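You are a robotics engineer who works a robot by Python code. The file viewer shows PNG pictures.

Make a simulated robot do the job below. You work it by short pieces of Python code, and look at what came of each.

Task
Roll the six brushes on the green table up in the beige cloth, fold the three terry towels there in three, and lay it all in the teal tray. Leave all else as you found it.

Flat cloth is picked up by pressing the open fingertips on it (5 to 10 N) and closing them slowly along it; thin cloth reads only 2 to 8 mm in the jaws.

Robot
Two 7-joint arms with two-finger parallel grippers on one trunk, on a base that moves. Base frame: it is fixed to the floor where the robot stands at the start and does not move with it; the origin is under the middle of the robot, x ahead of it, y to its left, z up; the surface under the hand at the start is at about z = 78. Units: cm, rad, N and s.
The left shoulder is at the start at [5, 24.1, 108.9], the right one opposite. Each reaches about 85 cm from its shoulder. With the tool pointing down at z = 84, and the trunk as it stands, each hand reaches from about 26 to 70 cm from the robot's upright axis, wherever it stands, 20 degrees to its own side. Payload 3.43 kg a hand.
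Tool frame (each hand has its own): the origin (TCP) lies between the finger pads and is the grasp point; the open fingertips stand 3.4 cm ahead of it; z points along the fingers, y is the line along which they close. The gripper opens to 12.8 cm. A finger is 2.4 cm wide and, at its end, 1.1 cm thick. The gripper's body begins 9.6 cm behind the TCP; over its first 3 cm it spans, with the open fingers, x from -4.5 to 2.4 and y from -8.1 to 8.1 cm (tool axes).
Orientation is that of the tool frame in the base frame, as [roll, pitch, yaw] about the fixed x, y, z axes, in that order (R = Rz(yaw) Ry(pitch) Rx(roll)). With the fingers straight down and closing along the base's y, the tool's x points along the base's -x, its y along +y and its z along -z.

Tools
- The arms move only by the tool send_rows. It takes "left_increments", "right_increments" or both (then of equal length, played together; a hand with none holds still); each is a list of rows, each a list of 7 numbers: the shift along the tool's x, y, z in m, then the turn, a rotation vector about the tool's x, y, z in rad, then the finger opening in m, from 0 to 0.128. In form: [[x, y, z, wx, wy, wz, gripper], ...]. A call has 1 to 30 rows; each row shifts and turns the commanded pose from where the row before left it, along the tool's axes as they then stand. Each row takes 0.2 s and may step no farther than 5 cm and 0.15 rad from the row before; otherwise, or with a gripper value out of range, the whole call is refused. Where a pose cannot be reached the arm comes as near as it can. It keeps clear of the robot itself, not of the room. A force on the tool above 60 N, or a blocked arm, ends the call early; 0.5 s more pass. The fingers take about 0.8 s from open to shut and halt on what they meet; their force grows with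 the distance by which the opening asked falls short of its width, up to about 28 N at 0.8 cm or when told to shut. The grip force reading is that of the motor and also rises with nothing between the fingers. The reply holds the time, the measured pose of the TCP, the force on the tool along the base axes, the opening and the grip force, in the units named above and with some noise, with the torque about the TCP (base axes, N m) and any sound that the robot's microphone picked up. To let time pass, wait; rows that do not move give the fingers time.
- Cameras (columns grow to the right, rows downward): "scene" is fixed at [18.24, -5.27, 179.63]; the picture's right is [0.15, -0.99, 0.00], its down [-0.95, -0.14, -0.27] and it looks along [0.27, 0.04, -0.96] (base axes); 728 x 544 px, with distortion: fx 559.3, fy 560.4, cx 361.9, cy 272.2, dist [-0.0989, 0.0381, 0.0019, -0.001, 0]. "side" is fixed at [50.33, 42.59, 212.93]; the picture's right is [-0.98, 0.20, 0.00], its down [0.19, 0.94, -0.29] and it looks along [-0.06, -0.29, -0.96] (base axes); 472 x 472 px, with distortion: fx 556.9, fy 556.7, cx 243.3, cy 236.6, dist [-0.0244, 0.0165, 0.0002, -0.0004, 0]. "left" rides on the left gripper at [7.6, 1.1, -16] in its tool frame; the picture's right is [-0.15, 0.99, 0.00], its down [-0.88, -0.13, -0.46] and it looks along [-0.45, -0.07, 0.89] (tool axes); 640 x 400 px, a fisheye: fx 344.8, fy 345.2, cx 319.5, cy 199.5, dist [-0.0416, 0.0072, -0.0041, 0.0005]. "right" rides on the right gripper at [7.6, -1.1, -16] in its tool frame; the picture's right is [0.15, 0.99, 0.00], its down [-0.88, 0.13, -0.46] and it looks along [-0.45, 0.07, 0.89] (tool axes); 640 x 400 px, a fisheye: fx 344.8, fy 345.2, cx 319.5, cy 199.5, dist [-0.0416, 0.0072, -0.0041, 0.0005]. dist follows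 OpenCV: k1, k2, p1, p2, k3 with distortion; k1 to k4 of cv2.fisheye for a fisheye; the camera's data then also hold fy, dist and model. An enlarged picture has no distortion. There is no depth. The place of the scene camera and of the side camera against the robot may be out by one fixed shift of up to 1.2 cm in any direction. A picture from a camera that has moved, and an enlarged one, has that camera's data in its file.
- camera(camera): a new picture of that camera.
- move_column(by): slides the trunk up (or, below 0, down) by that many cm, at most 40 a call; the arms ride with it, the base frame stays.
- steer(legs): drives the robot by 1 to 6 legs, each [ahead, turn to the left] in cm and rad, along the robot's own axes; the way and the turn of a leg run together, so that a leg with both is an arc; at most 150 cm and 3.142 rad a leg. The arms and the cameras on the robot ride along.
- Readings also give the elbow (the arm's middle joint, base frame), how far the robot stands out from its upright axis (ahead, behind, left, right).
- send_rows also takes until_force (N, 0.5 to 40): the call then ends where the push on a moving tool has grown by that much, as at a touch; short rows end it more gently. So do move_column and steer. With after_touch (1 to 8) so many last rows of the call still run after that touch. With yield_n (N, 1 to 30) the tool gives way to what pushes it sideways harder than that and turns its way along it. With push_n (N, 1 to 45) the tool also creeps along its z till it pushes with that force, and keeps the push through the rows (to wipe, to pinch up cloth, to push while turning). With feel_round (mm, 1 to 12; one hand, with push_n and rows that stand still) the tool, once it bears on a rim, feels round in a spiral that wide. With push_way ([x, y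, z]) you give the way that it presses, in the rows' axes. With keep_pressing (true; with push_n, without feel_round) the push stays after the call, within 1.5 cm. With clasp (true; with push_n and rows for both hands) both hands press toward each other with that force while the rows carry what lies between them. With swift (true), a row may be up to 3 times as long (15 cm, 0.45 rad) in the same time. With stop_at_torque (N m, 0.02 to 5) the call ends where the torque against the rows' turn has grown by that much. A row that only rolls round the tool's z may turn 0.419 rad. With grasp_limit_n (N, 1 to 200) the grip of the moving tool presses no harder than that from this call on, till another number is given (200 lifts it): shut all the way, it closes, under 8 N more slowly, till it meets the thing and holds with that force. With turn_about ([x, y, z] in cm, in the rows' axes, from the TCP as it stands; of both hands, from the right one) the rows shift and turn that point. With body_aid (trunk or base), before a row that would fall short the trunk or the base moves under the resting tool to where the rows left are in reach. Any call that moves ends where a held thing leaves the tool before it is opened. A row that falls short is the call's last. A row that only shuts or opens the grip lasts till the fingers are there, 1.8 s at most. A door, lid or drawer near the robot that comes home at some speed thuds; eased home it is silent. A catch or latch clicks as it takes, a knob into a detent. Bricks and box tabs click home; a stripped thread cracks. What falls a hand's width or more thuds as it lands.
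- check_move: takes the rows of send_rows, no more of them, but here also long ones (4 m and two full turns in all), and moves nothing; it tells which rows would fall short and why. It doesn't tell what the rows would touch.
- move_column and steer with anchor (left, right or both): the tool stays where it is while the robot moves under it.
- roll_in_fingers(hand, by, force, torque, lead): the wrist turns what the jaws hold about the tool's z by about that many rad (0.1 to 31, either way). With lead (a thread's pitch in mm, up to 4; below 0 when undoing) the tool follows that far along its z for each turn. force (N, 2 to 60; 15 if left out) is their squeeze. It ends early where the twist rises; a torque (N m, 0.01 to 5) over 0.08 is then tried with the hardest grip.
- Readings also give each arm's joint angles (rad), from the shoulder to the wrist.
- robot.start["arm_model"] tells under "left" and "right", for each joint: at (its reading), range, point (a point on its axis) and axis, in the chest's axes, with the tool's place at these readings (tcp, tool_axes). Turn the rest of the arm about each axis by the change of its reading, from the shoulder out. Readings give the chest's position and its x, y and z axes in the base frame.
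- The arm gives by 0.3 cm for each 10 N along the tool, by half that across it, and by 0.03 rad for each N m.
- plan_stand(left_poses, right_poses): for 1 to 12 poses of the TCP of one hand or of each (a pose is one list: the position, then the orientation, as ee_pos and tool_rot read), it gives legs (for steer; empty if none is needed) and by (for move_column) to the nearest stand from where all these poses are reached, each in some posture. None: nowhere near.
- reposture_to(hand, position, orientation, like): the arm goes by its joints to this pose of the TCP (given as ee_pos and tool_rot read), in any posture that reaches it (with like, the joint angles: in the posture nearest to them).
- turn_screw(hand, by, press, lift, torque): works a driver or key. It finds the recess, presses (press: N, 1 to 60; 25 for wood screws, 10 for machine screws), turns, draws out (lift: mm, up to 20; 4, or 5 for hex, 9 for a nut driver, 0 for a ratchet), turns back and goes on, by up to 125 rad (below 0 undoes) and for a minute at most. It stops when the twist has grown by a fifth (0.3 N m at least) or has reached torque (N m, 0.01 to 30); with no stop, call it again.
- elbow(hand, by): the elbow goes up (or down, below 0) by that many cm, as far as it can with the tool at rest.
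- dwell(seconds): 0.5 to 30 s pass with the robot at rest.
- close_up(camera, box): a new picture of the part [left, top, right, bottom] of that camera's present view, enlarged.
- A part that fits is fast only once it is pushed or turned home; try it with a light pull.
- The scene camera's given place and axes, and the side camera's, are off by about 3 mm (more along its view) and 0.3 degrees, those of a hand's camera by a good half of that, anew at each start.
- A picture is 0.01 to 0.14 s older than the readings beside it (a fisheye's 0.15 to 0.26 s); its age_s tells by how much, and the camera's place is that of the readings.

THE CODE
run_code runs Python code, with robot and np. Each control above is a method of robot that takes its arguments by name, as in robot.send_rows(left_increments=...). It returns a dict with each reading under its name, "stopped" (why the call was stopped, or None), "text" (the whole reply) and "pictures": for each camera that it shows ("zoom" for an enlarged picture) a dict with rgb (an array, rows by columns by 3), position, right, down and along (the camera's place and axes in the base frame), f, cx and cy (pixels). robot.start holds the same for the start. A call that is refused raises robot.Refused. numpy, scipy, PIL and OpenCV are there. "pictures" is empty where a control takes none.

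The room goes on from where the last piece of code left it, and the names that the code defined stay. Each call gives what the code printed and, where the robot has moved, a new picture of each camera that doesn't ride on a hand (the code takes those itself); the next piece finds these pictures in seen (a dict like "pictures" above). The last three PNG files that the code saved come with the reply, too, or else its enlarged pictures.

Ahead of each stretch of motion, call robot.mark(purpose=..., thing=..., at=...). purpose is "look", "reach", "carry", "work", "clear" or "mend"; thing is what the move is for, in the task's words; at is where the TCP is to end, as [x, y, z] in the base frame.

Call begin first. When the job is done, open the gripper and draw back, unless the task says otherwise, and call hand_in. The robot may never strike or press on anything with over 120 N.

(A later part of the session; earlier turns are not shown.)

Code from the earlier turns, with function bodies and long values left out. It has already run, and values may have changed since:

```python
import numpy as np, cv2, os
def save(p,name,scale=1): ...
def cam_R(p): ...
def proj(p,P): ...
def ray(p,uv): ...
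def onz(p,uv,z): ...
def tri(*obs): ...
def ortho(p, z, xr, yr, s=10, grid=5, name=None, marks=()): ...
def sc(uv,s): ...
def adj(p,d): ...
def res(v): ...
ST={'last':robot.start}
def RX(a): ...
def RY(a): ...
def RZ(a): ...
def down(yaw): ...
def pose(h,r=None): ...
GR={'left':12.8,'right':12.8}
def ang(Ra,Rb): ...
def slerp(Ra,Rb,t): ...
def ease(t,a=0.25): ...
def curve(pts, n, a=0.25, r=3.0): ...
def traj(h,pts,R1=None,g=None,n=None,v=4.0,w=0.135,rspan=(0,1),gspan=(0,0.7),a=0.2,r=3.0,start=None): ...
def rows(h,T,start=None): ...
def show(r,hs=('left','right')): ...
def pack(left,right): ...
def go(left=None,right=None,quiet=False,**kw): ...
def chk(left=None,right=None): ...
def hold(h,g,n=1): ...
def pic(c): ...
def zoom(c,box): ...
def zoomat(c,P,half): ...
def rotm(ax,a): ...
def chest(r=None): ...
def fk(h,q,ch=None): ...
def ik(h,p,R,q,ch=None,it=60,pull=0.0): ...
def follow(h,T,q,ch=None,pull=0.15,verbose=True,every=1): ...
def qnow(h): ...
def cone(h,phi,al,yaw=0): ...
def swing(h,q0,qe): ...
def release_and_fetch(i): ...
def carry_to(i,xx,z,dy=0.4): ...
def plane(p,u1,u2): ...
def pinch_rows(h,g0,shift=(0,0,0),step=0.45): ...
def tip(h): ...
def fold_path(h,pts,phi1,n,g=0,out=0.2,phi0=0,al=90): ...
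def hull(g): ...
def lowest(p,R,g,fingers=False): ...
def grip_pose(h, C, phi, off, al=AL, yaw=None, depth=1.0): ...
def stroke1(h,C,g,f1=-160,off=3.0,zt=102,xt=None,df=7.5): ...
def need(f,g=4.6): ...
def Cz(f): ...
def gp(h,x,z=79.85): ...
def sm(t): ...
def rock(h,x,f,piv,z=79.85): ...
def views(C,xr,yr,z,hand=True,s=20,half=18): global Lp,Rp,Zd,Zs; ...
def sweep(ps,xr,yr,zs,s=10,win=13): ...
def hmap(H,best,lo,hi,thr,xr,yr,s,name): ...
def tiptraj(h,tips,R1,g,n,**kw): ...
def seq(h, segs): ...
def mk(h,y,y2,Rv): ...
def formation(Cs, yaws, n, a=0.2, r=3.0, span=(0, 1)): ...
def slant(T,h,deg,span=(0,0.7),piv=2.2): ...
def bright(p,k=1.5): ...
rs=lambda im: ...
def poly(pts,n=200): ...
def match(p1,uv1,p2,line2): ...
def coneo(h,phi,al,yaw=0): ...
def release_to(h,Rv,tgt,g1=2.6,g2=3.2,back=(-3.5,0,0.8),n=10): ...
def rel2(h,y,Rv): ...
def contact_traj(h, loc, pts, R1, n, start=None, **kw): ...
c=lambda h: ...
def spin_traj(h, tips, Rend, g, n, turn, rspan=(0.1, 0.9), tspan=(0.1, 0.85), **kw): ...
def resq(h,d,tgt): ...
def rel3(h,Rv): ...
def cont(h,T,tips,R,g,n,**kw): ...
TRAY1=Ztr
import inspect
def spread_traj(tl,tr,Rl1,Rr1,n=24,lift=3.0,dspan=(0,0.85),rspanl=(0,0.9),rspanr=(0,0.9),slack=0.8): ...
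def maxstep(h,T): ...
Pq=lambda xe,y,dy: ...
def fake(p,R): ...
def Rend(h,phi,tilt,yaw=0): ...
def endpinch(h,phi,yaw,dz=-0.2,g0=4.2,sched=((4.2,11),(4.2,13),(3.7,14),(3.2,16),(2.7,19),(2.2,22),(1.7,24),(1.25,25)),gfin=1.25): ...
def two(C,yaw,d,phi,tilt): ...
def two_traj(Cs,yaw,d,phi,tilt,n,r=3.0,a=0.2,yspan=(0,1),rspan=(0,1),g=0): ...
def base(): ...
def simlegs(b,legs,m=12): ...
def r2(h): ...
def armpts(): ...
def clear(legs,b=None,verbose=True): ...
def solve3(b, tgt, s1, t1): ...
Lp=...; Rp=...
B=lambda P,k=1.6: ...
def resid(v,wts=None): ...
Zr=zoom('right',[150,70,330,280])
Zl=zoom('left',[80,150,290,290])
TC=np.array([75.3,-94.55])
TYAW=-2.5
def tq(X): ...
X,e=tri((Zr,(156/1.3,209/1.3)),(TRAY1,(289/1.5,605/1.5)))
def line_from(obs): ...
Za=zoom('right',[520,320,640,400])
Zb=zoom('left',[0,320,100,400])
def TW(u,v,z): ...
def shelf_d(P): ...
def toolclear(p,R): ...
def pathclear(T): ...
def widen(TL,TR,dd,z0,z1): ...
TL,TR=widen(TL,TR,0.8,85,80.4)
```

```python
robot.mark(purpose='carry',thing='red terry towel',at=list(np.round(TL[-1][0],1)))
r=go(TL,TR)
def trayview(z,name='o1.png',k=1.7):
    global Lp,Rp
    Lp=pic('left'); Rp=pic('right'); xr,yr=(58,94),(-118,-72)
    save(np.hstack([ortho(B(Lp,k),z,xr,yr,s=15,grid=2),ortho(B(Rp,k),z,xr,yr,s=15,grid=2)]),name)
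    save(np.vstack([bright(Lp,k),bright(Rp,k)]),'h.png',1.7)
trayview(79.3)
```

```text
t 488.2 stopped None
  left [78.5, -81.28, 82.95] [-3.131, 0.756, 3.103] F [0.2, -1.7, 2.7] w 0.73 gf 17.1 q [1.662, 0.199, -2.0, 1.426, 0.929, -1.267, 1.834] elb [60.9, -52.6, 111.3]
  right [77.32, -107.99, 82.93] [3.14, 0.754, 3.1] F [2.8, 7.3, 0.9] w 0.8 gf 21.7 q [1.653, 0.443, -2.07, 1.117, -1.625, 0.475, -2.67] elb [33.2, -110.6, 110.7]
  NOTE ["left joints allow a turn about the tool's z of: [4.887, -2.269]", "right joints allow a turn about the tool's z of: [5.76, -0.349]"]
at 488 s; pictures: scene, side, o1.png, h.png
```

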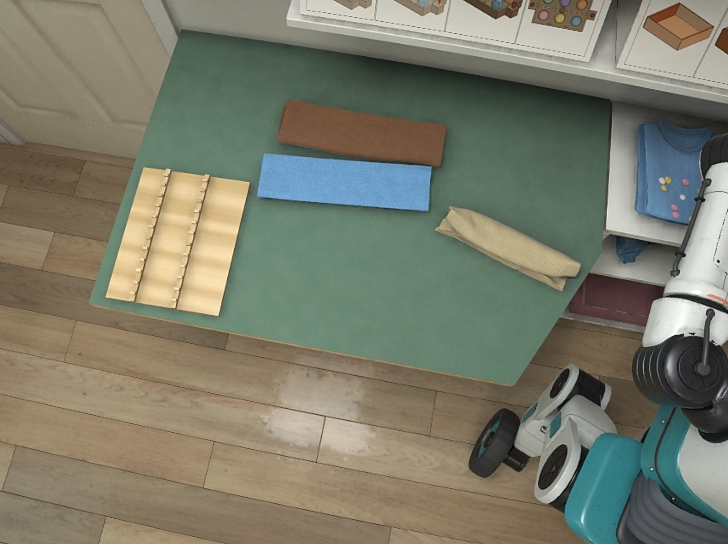

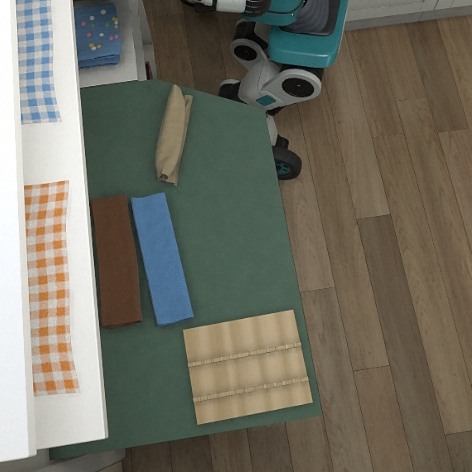

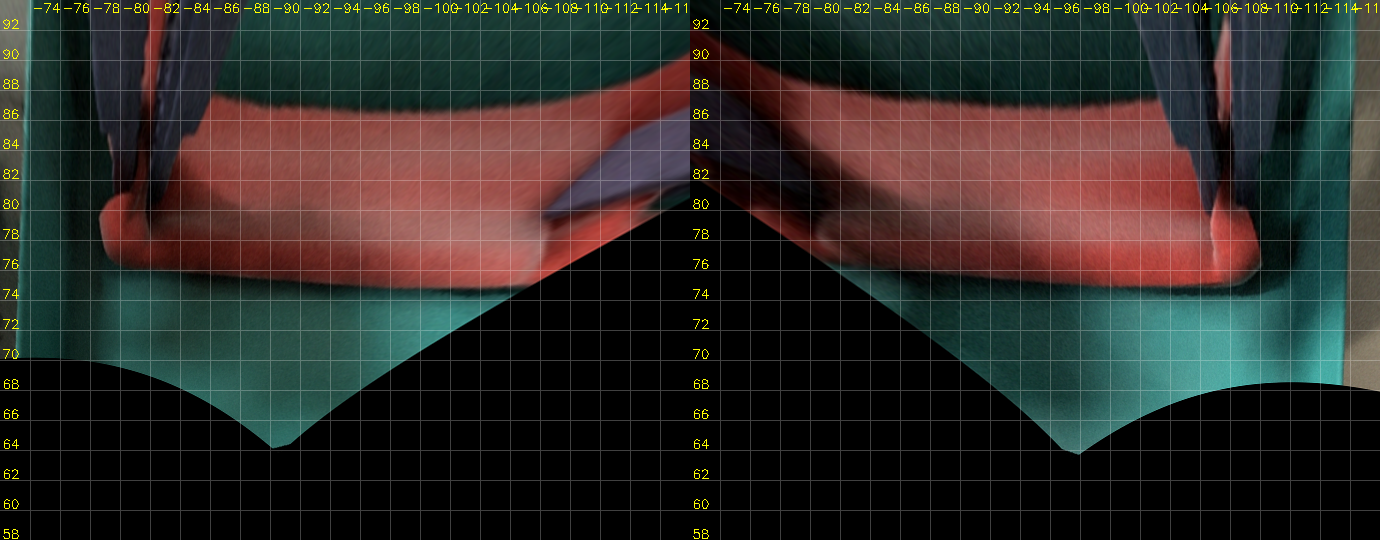

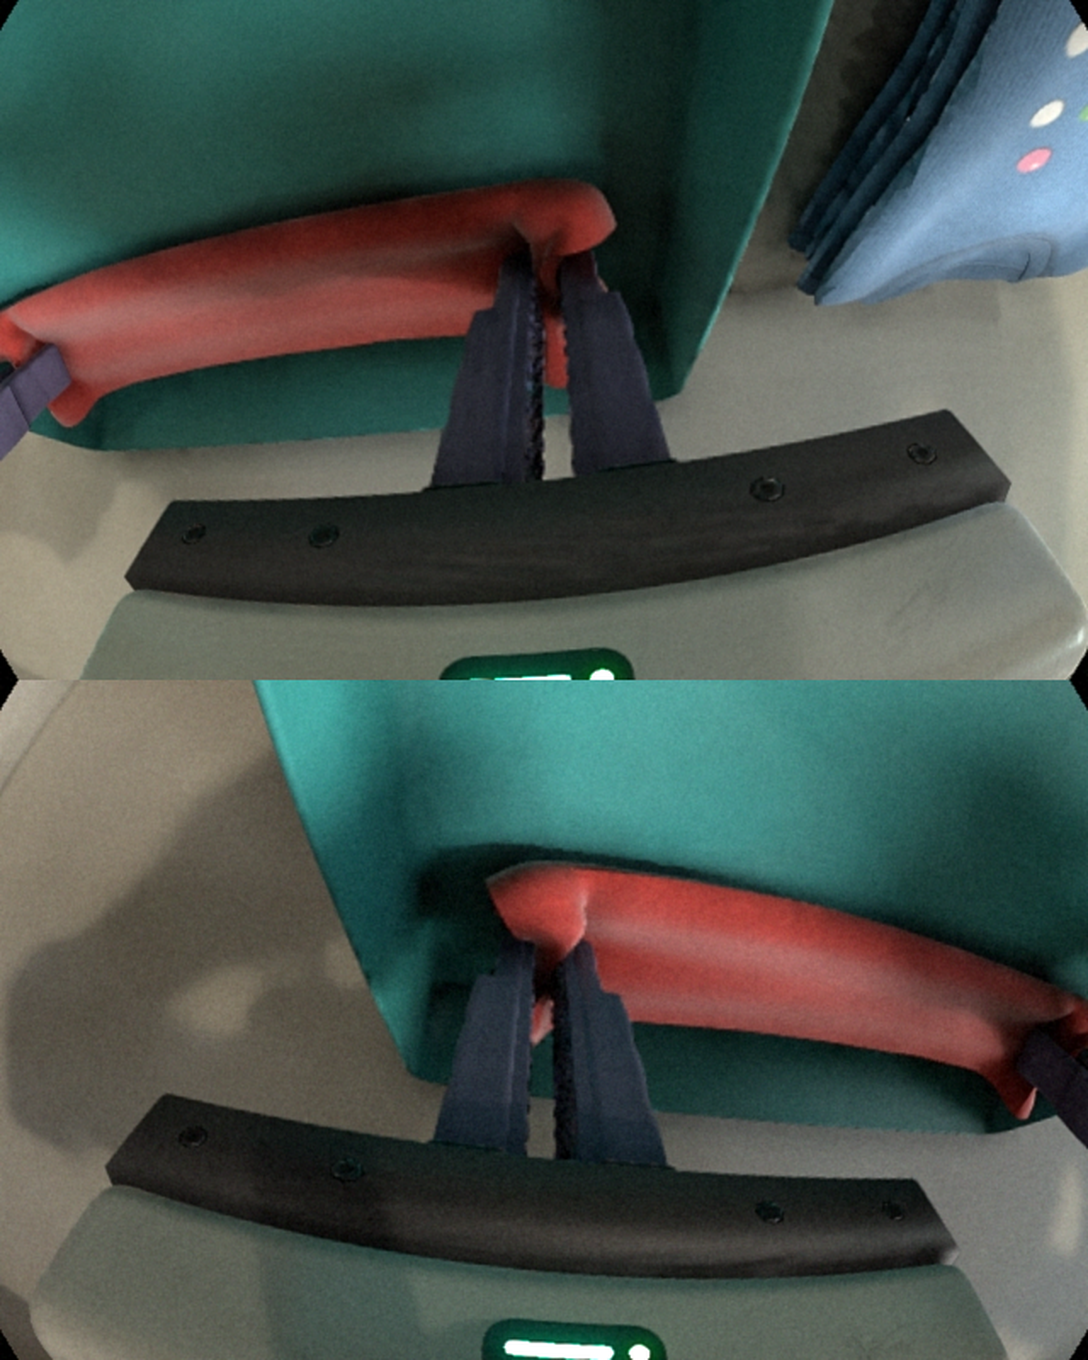

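```python
def endrelease(h,dz=-0.3,g1=3.6,out=0.7,up=(-3.2,0,5.6)):
    t=tip(h); s=1 if h=='left' else -1; Q=RZ(TYAW); o=Q@np.array([0,s*out,dz])
    return seq(h,[dict(tips=[t+o],g=g1,n=4,gspan=(0,1),a=0.05),dict(tips=[t+o+Q@np.array([-0.6,0,2.2]),t+o+Q@np.array(up)],g=g1,n=5,r=1.5)])
TL=endrelease('left'); TR=endrelease('right')
print(pathclear(TL),pathclear(TR)); r=chk(TL,TR)
if r['text'].startswith('every'):
    robot.mark(purpose='clear',thing='red terry towel',at=list(np.round(TL[-1][0],1)))
    go(TL,TR); trayview(79.3)
```

```text
4.6 4.6
every row is in reach
t 490.5 stopped None
  left [75.41, -80.43, 88.21] [3.14, 0.756, 3.098] F [-0.1, -0.4, 1.0] w 3.57 gf 0.1 q [1.782, 0.236, -1.965, 1.592, 1.011, -1.379, 1.864] elb [60.8, -51.3, 115.0]
  right [74.08, -108.63, 88.2] [-3.14, 0.75, 3.098] F [2.3, 4.1, -0.2] w 3.6 gf 0.0 q [1.806, 0.565, -2.103, 1.33, -1.655, 0.543, -2.592] elb [29.9, -112.9, 114.7]
  NOTE ["left joints allow a turn about the tool's z of: [5.061, -2.269]", "right joints allow a turn about the tool's z of: [5.76, -0.349]"]
at 490 s; pictures: scene, side, o1.png, h.png
```

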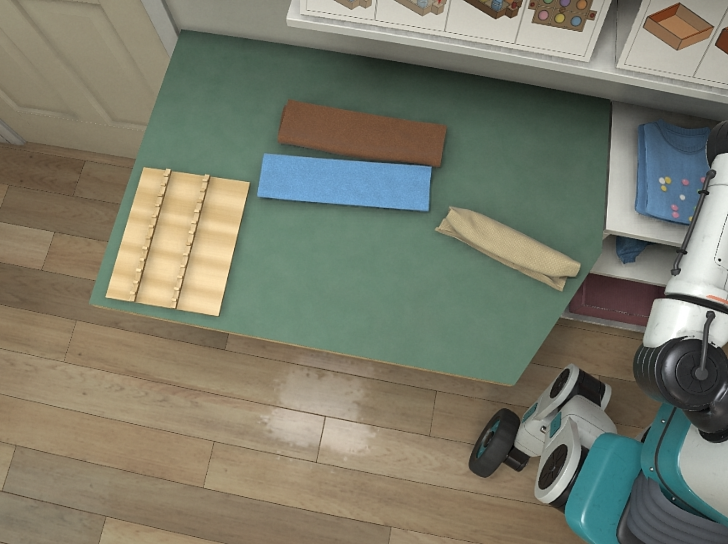

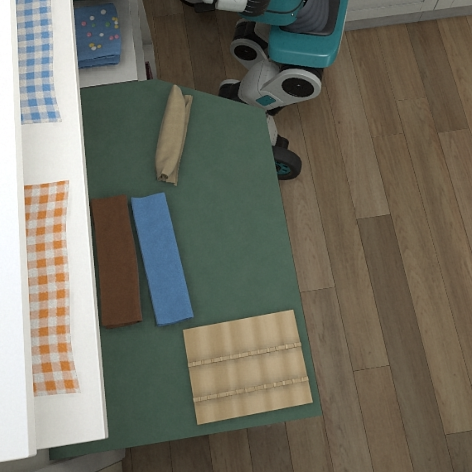

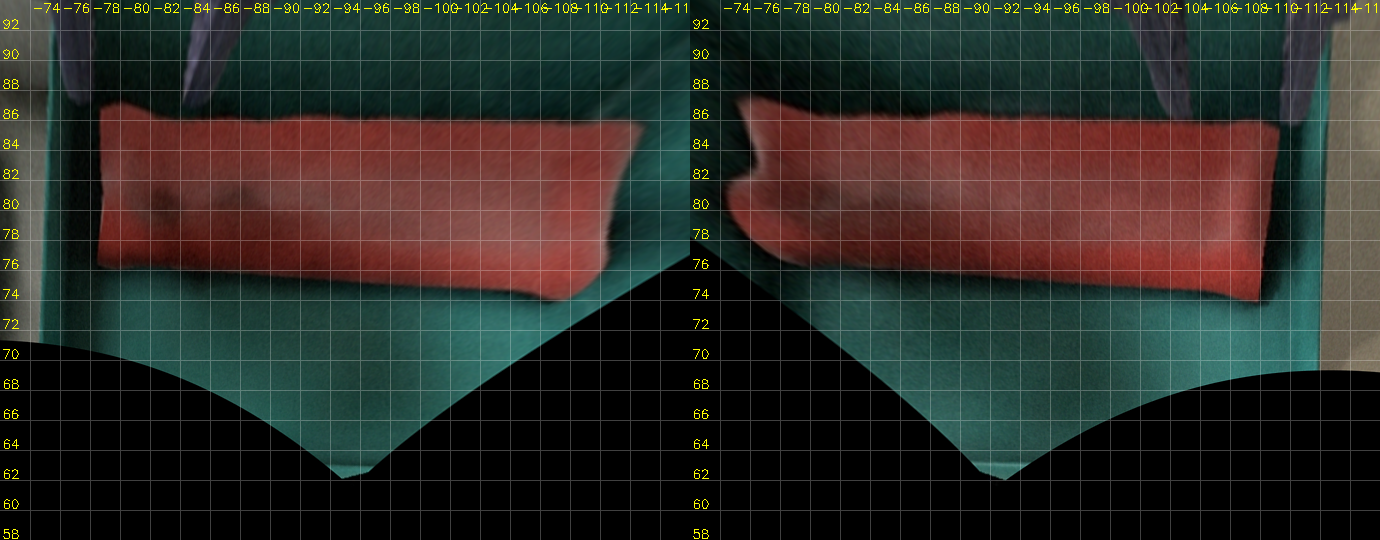

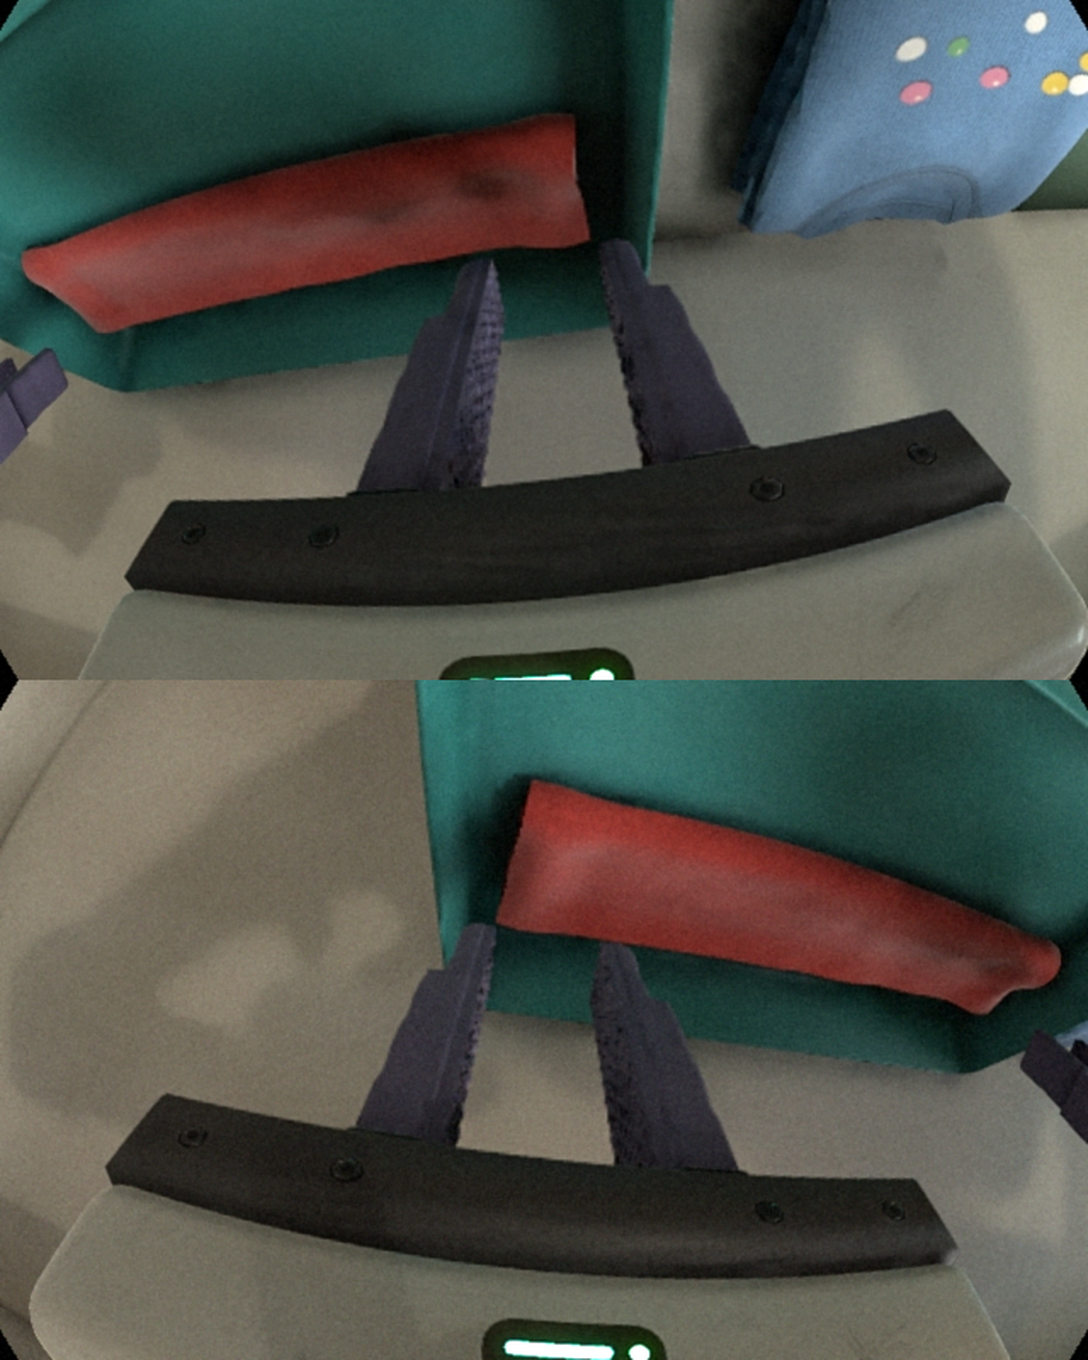

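```python
Z=zoom('left',[250,50,370,170]); Z2=zoom('right',[270,45,390,165]); Z3=zoom('right',[530,120,640,220]); Z4=zoom('left',[0,115,110,215])
save(np.vstack([np.hstack([bright(Z,2.2),bright(Z2,2.2)]),np.hstack([bright(Z3,2.2),bright(Z4,2.2)])]),'z1.png')
k=1.7
print('left near corner',tri((Lp,(574/k,117/k)),(Rp,(1058/k,(955-680)/k))))
print('left far corner',tri((Lp,(588/k,240/k)),(Rp,(982/k,(1012-680)/k))))
print('right near corner',tri((Lp,(24/k,258/k)),(Rp,(533/k,(782-680)/k))))
print('right far corner',tri((Lp,(103/k,332/k)),(Rp,(498/k,(920-680)/k))))
```

```text
left near corner (array([ 76.45, -78.45,  79.77]), array([0.24, 0.24]))
left far corner (array([ 84.47, -78.72,  80.64]), array([0.03, 0.03]))
right near corner (array([  74.27, -109.79,   79.35]), array([0.18, 0.18]))
right far corner (array([  83.12, -110.95,   80.62]), array([0.16, 0.16]))
at 490 s; pictures: z1.png
```

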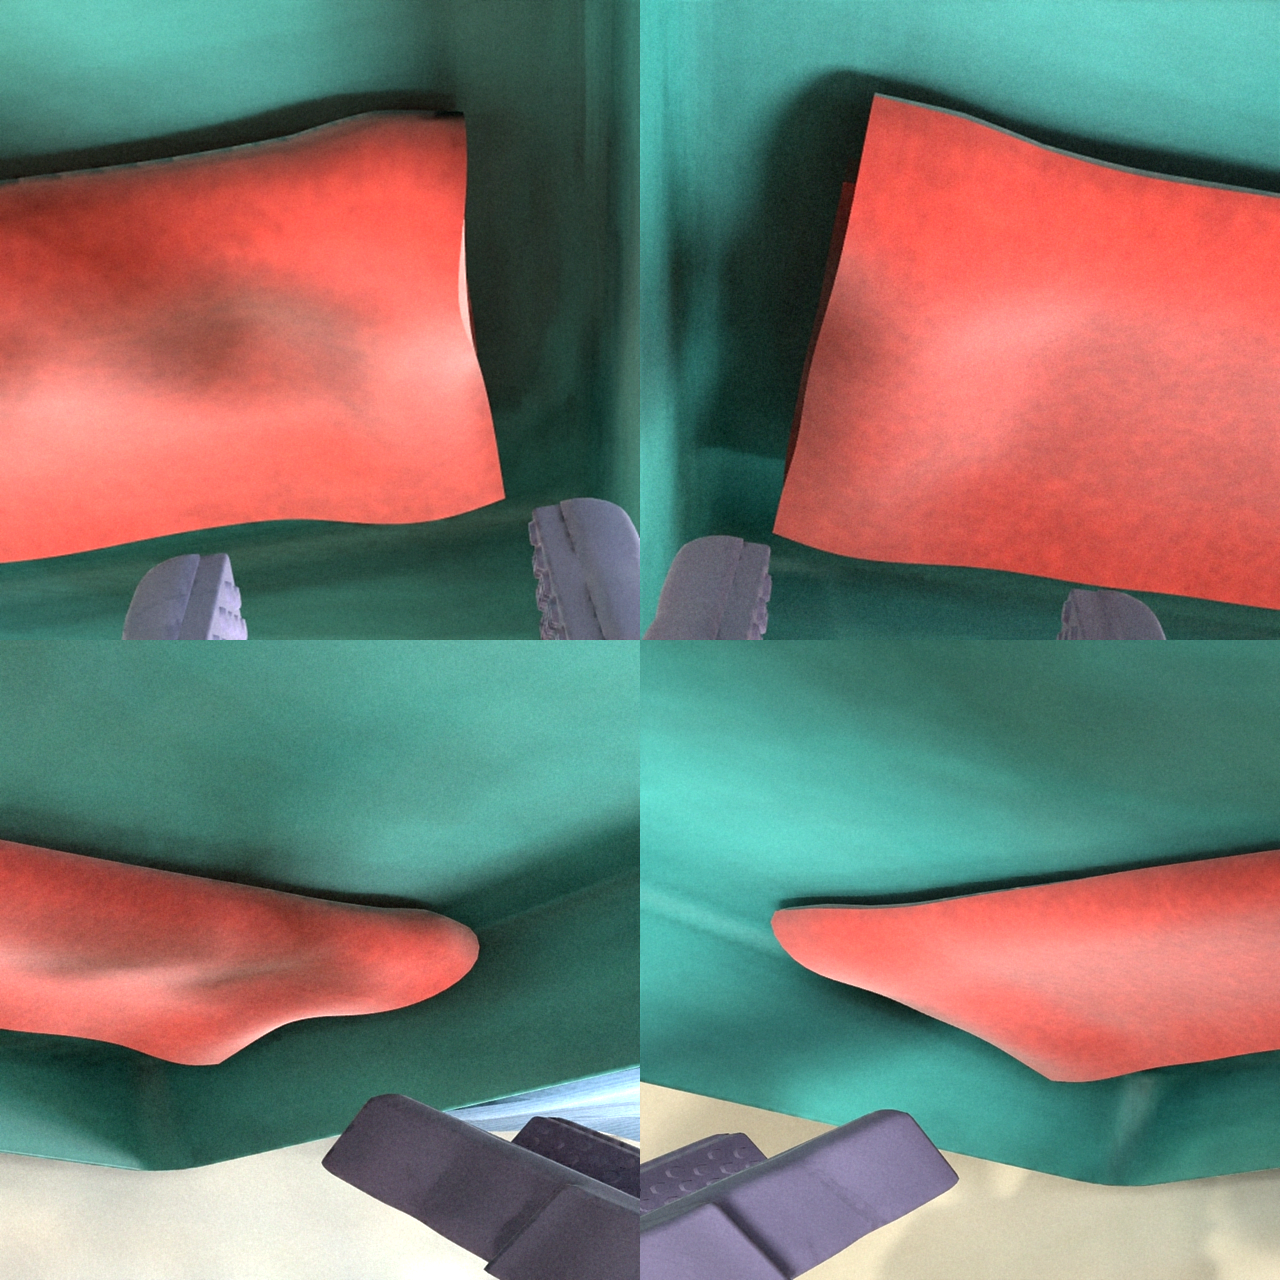

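```python
def RW(a,l,z): b=base(); return np.r_[b[:2]+r2(b[2])@np.array([a,l]),z]
def hd(): return np.degrees(base()[2])
TL,TR=two_traj([TW(-6,0,90.5),(62,-91,94),RW(45,0,96)],hd()+4,28.6,-24,6,13,r=4,yspan=(0.35,1),rspan=(0.35,1),g=4.2)
print(pathclear(TL),pathclear(TR),maxstep('left',TL),maxstep('right',TR)); follow('left',TL,qnow('left'),every=4,pull=0)
r=chk(TL,TR)
if r['text'].startswith('every'):
    robot.mark(purpose='clear',thing='red terry towel',at=list(np.round(TL[-1][0],1)))
    go(TL,TR)
    trayview(79.6)
    legsB=[[-29.8,-1.045],[-39,0],[0,1.462]]
    clear(legsB)
```

```text
5.3 5.3 (np.float64(2.61), np.float64(0.07)) (np.float64(3.1), np.float64(0.066))
0 [ 75.  -80.4  88.5] [ 1.79  0.24 -1.96  1.61  1.01 -1.39  1.87] err 0.00 0.000 margin 0.60 elb [ 61. -51. 115.] wr [ 59. -80. 106.]
4 [ 67.2 -79.6  93.1] [ 1.89  0.23 -1.87  1.84  1.12 -1.57  2.01] err 0.00 0.000 margin 0.43 elb [ 60. -51. 119.] wr [ 51. -79. 110.]
8 [ 62.4 -74.2  97.4] [ 1.98  0.53 -1.71  2.11  1.36 -1.5   1.8 ] err 0.00 0.000 margin 0.40 elb [ 60. -42. 120.] wr [ 51. -70. 117.]
12 [ 61.4 -68.3  99.1] [ 2.01  0.81 -1.63  2.21  1.56 -1.46  1.51] err 0.00 0.000 margin 0.30 elb [ 59. -33. 119.] wr [ 53. -63. 121.]
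every row is in reach
t 493.6 stopped None
  left [61.43, -68.36, 99.19] [-3.025, 0.41, 2.84] F [0.1, 0.6, 0.8] w 4.17 gf 0.0 q [1.997, 0.806, -1.613, 2.201, 1.564, -1.466, 1.497] elb [58.6, -33.4, 118.7]
  right [51.49, -95.78, 99.05] [3.023, 0.414, 2.747] F [0.5, 1.5, -0.6] w 4.2 gf 0.0 q [2.335, 0.785, -2.039, 2.143, -1.433, 1.14, -1.89] elb [19.2, -114.2, 124.7]
  NOTE ["left joints allow a turn about the tool's z of: [4.363, -1.396]", "right joints allow a turn about the tool's z of: [5.061, -1.047]"]
[[-0.26, -41.42, -1.46], [-4.58, -2.66, -1.46], [-4.58, -2.66, 0.0]] {'table': (7.6, 30), 'cab': (24.4, 4), 'counter': (11.0, 4), 'bin': (42.3, 4), 'left_elb': (5.9, 2, 119), 'left_wr': (10.5, 0, 121), 'right_elb': (42.4, 0, 125), 'right_wr': (20.7, 0, 121)}
at 494 s; pictures: scene, side, o1.png, h.png
```

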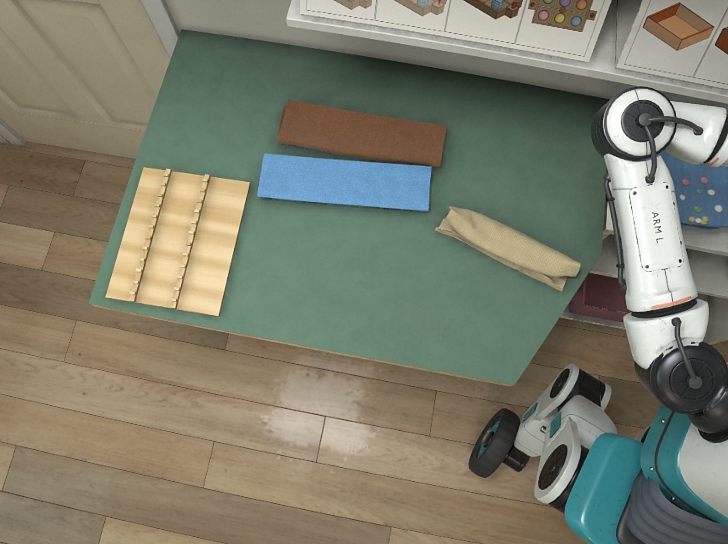

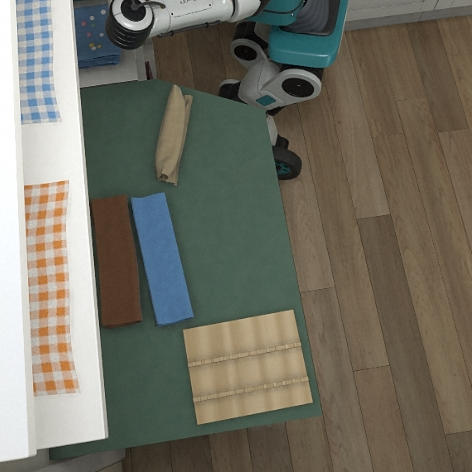

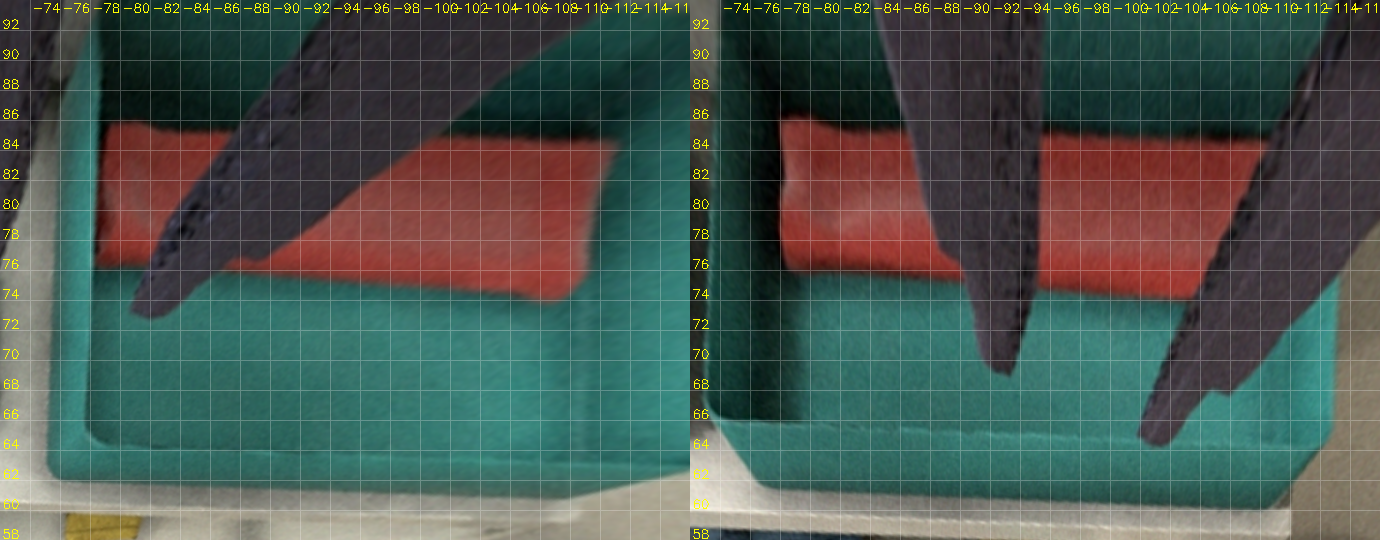

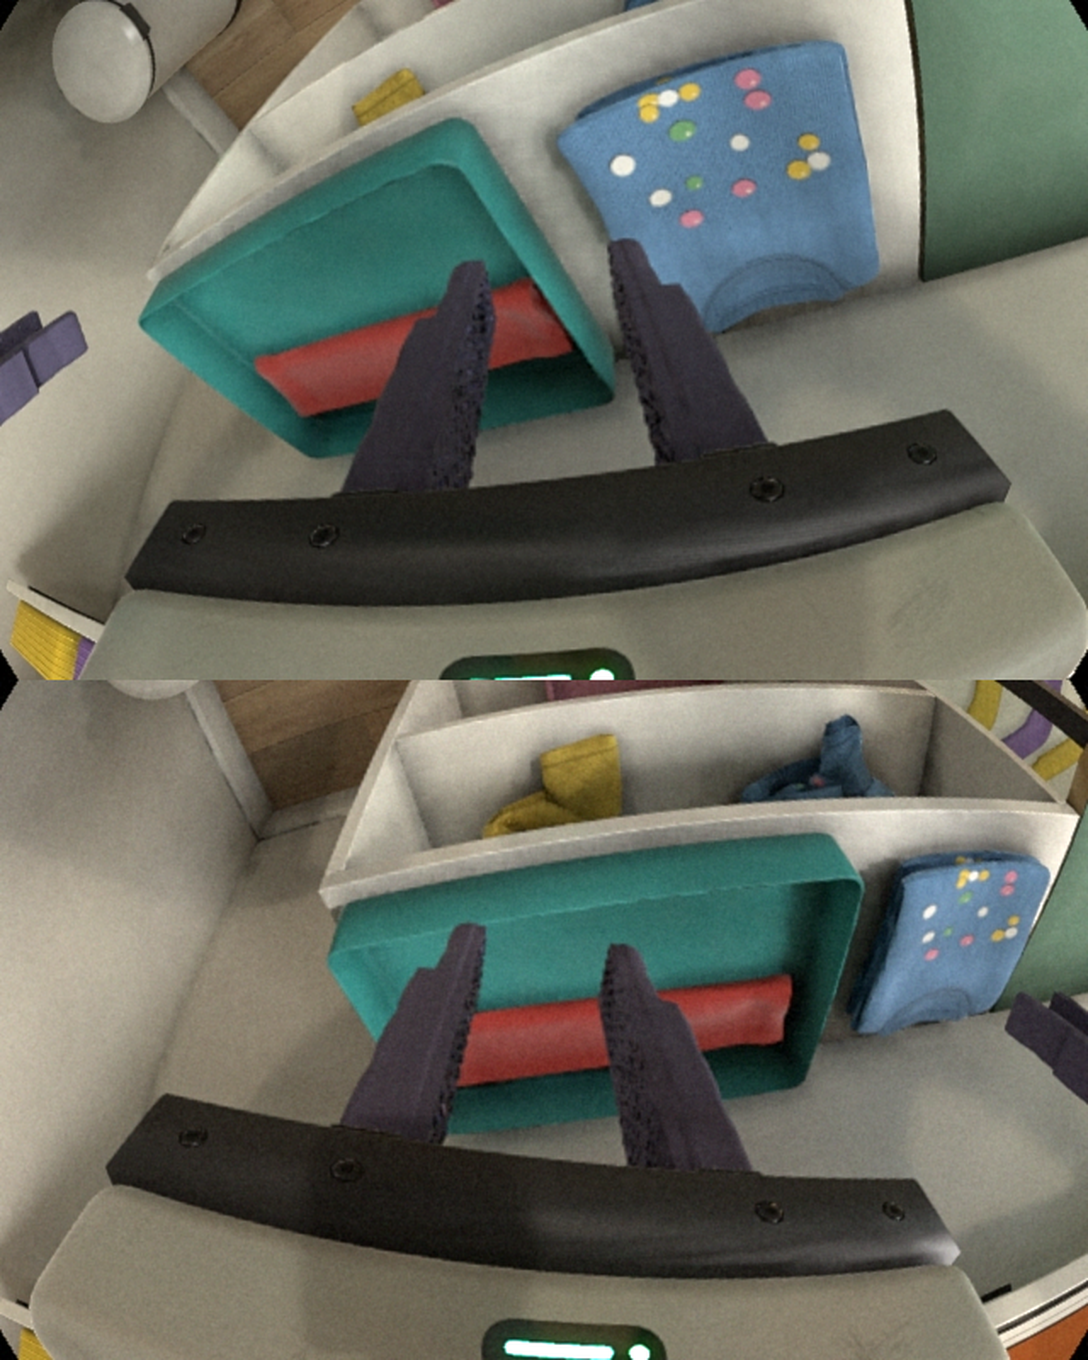

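```python
Zs=zoomat('scene',(69,4,79),22); Zd=zoomat('side',(69,4,79),22)
xr,yr=(54,86),(-18,26)
save(np.vstack([ortho(Zs,79.3,xr,yr,s=24,grid=2),ortho(Zd,79.3,xr,yr,s=24,grid=2)]),'o1.png')
ZsR=zoomat('scene',(57,-28,79),18); ZdR=zoomat('side',(57,-28,79),18)
xr,yr=(46,66),(-46,-10)
save(np.vstack([ortho(ZsR,79.3,xr,yr,s=28,grid=2),ortho(ZdR,79.3,xr,yr,s=28,grid=2)]),'o2.png')
```

```text
at 494 s; pictures: o1.png, o2.png
```

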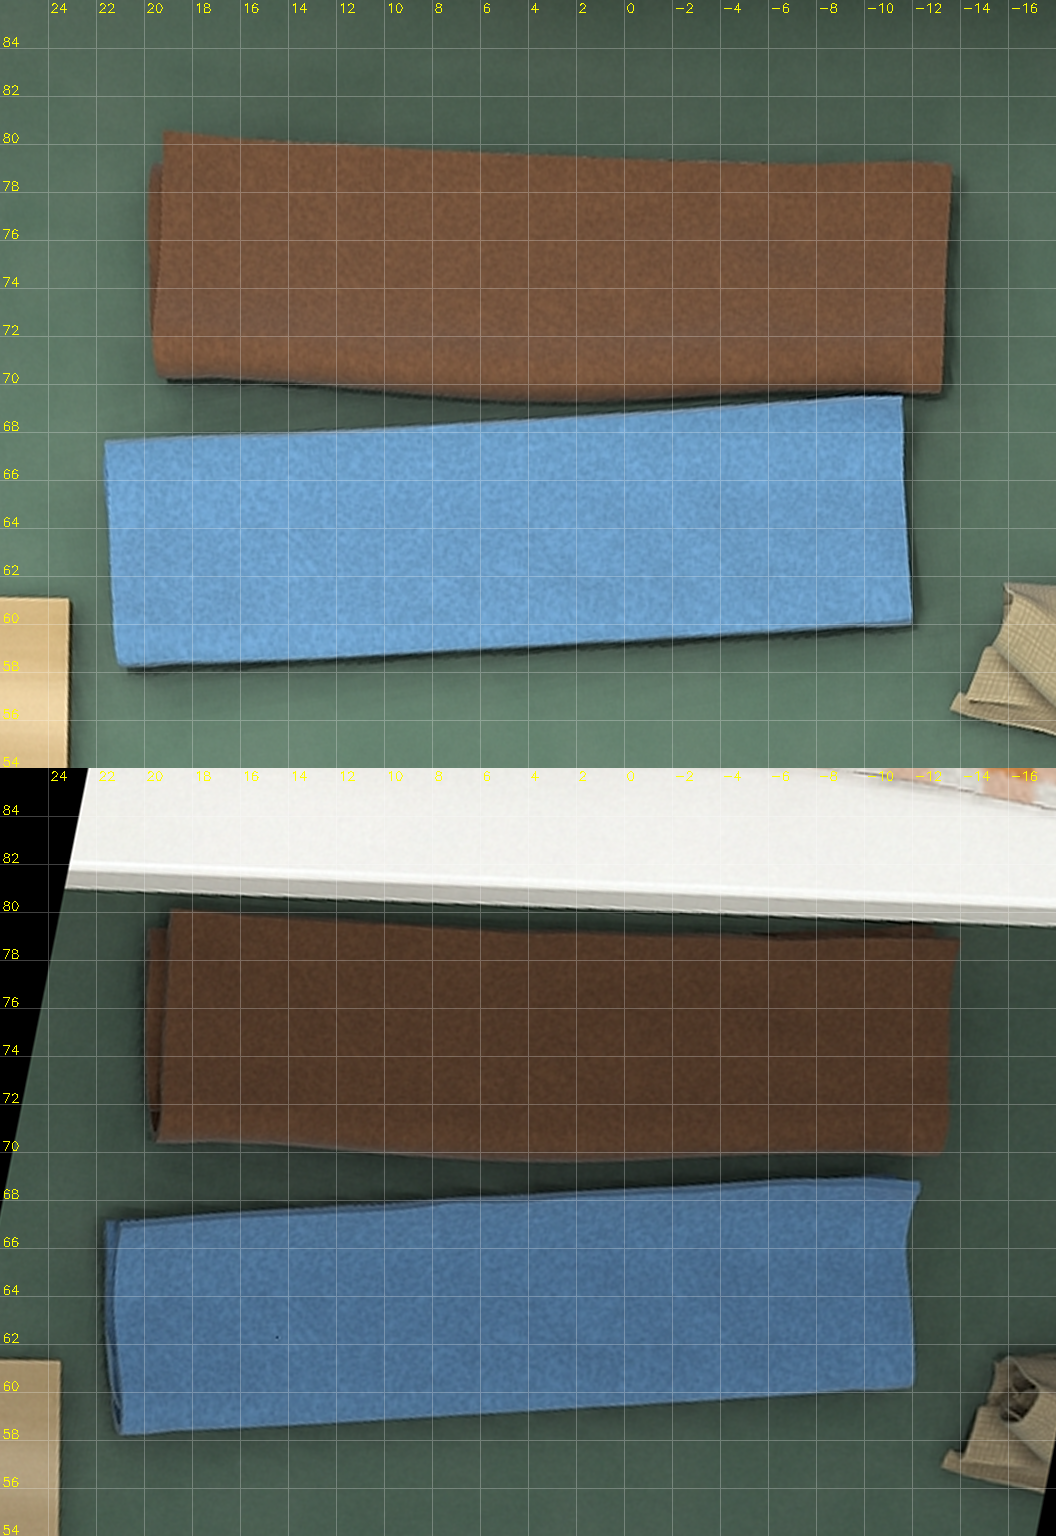

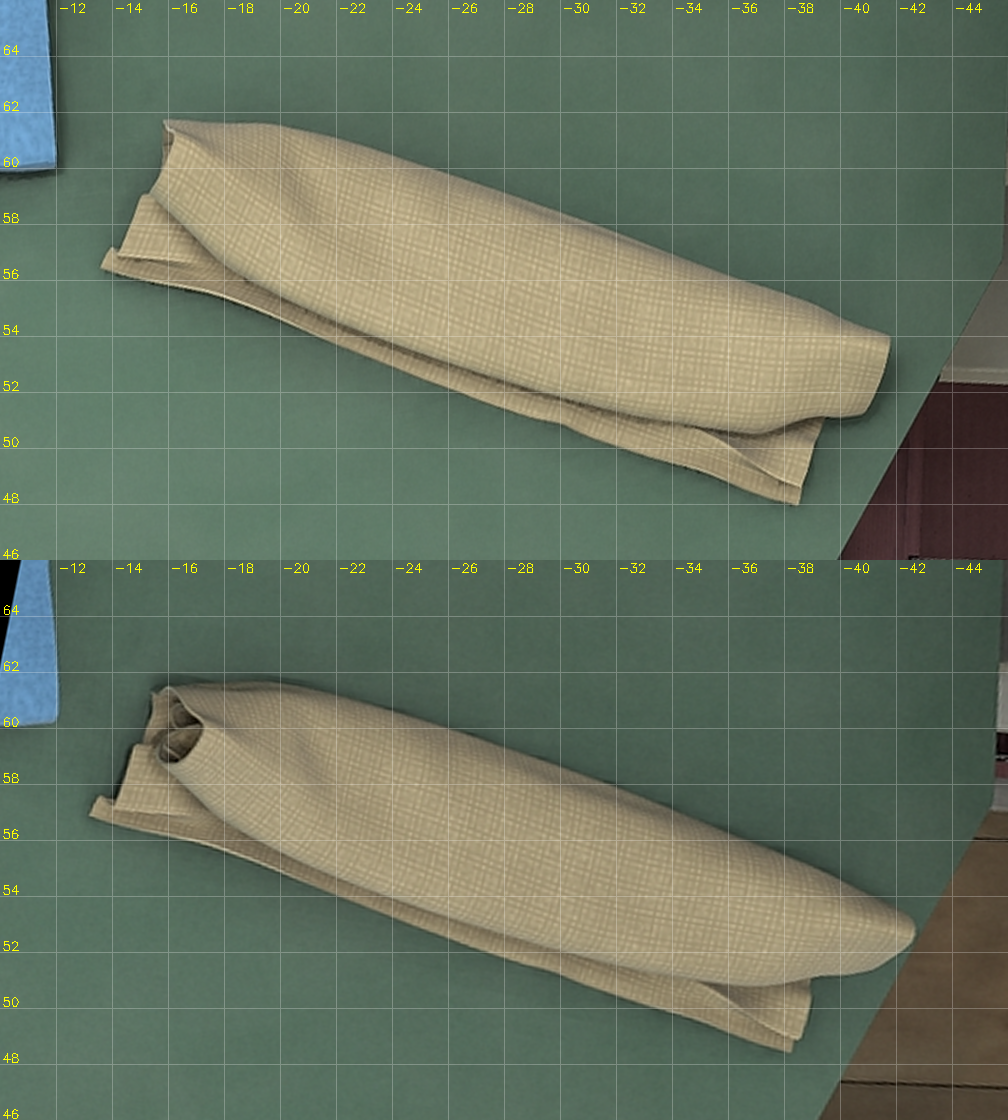

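```python
legsB=[[-29.8,-1.045],[-36,0],[0,1.462]]; clear(legsB)
robot.mark(purpose='reach',thing='blue terry towel (folded)',at=[39,9,99])
r=robot.steer(legs=legsB); ST['last']=r; show(r); print(r['robot x, y, heading'],r['chest position'])
a=np.array([63.3,19.85]); c=np.array([65.0,-10.1])
TL=seq('left',[dict(tips=[(*a,85),(*a,82.5)],R=Rend('left',-22,10,3),g=4.2,n=10,r=5,rspan=(0,0.8))]); TR=seq('right',[dict(tips=[(*c,85),(*c,82.5)],R=Rend('right',-22,10,3),g=4.2,n=10,r=5,rspan=(0,0.8))])
print(pathclear(TL),pathclear(TR),maxstep('left',TL),maxstep('right',TR)); follow('left',TL,qnow('left'),every=4,pull=0); follow('right',TR,qnow('right'),every=4,pull=0)
r=chk(TL,TR)
```

```text
[[-0.26, -41.42, -1.46], [-4.24, -5.64, -1.46], [-4.24, -5.64, 0.0]] {'table': (7.1, 30), 'cab': (24.4, 4), 'counter': (11.0, 4), 'bin': (42.3, 4), 'left_elb': (5.9, 2, 119), 'left_wr': (10.5, 0, 121), 'right_elb': (42.4, 0, 125), 'right_wr': (20.7, 0, 121)}
t 502.1 stopped None
  left [38.86, 8.58, 99.18] [-3.025, 0.412, -3.025] F [-1.0, 0.3, 1.9] w 4.17 gf 0.0 q [1.995, 0.803, -1.613, 2.201, 1.56, -1.471, 1.51] elb [22.4, 39.5, 118.7]
  right [40.67, -20.63, 99.03] [3.023, 0.415, -3.126] F [0.0, 3.2, 0.5] w 4.2 gf 0.0 q [2.334, 0.787, -2.037, 2.143, -1.435, 1.141, -1.892] elb [18.4, -50.4, 124.6]
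[-4.1, -5.54, -0.007] [-3.76, -5.46, 109.3]
14.2 11.3 (np.float64(3.79), np.float64(0.012)) (np.float64(3.68), np.float64(0.012))
0 [39.6  9.  98.8] [ 1.98  0.81 -1.62  2.18  1.55 -1.46  1.48] err 0.00 0.000 margin 0.33 elb [ 22.  40. 118.] wr [ 30.  11. 120.]
4 [51.3 14.9 93.2] [ 1.8   0.86 -1.7   1.8   1.46 -1.25  1.07] err 0.00 0.000 margin 0.71 elb [ 23.  41. 114.] wr [ 42.  18. 115.]
8 [62.  20.3 86.5] [ 1.62  0.71 -1.7   1.25  1.56 -1.08  0.65] err 0.00 0.000 margin 0.86 elb [ 26.  37. 110.] wr [ 53.  24. 108.]
9 [62.  20.3 85.6] [ 1.61  0.71 -1.71  1.24  1.55 -1.06  0.65] err 0.00 0.000 margin 0.86 elb [ 26.  37. 110.] wr [ 53.  24. 107.]
0 [ 41.4 -20.3  98.7] [ 2.31  0.77 -2.04  2.12 -1.44  1.13 -1.9 ] err 0.00 0.000 margin 0.40 elb [ 19. -50. 125.] wr [ 32. -23. 120.]
4 [ 53.1 -15.3  93.2] [ 2.04  0.48 -2.04  1.64 -1.44  0.99 -2.06] err 0.00 0.000 margin 0.52 elb [ 27. -43. 121.] wr [ 44. -19. 115.]
8 [ 63.8 -10.7  86.5] [ 1.74  0.16 -1.99  0.96 -1.33  0.96 -2.39] err 0.00 0.000 margin 0.56 elb [ 32. -33. 114.] wr [ 55. -15. 108.]
9 [ 63.8 -10.7  85.6] [ 1.72  0.16 -1.99  0.96 -1.34  0.94 -2.39] err 0.00 0.000 margin 0.56 elb [ 32. -33. 113.] wr [ 55. -15. 107.]
every row is in reach
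at 502 s; pictures: scene, side
```

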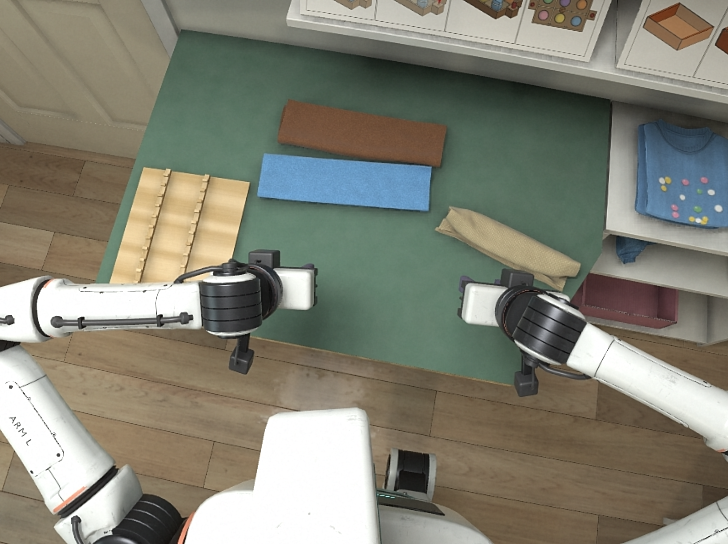

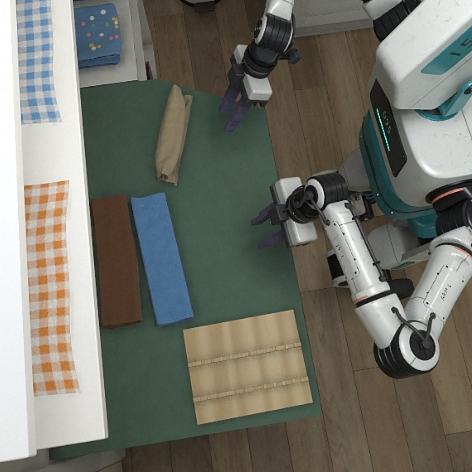

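```python
robot.mark(purpose='reach',thing='blue terry towel (folded, its ends)',at=list(np.round(TL[-1][0],1)))
go(TL,TR)
def endlook(z=78.6,half=7):
    global Lp,Rp
    Lp=pic('left'); Rp=pic('right'); ims=[]
    for h,P in (('left',Lp),('right',Rp)):
        t=tip(h); p,R=pose(h); g=GR[h]; mk=[p+R@np.array([1.0,s*g/2,3.4]) for s in (-1,1)]
        Z=zoom(h,[220,40,420,240])
        xr,yr=(t[0]-half,t[0]+half),(t[1]-half,t[1]+half)
        ims.append(ortho(B(Z,1.4),z,xr,yr,s=45,grid=1,marks=mk))
    save(np.hstack(ims),'o1.png')
endlook(79.0)
```

```text
t 504.7 stopped None
  left [61.98, 20.38, 85.6] [-2.951, 0.377, -3.018] F [-1.3, 1.5, 1.1] w 4.17 gf 0.0 q [1.597, 0.712, -1.688, 1.246, 1.539, -1.07, 0.646] elb [26.2, 37.3, 109.7]
  right [63.75, -10.65, 85.62] [2.957, 0.375, 3.126] F [0.9, 3.5, 0.9] w 4.2 gf 0.0 q [1.716, 0.159, -1.972, 0.951, -1.358, 0.955, -2.388] elb [31.8, -32.8, 113.0]
  NOTE ["left joints allow a turn about the tool's z of: [3.665, -2.269]", "right joints allow a turn about the tool's z of: [5.585, -0.524]"]
at 505 s; pictures: scene, side, o1.png
```

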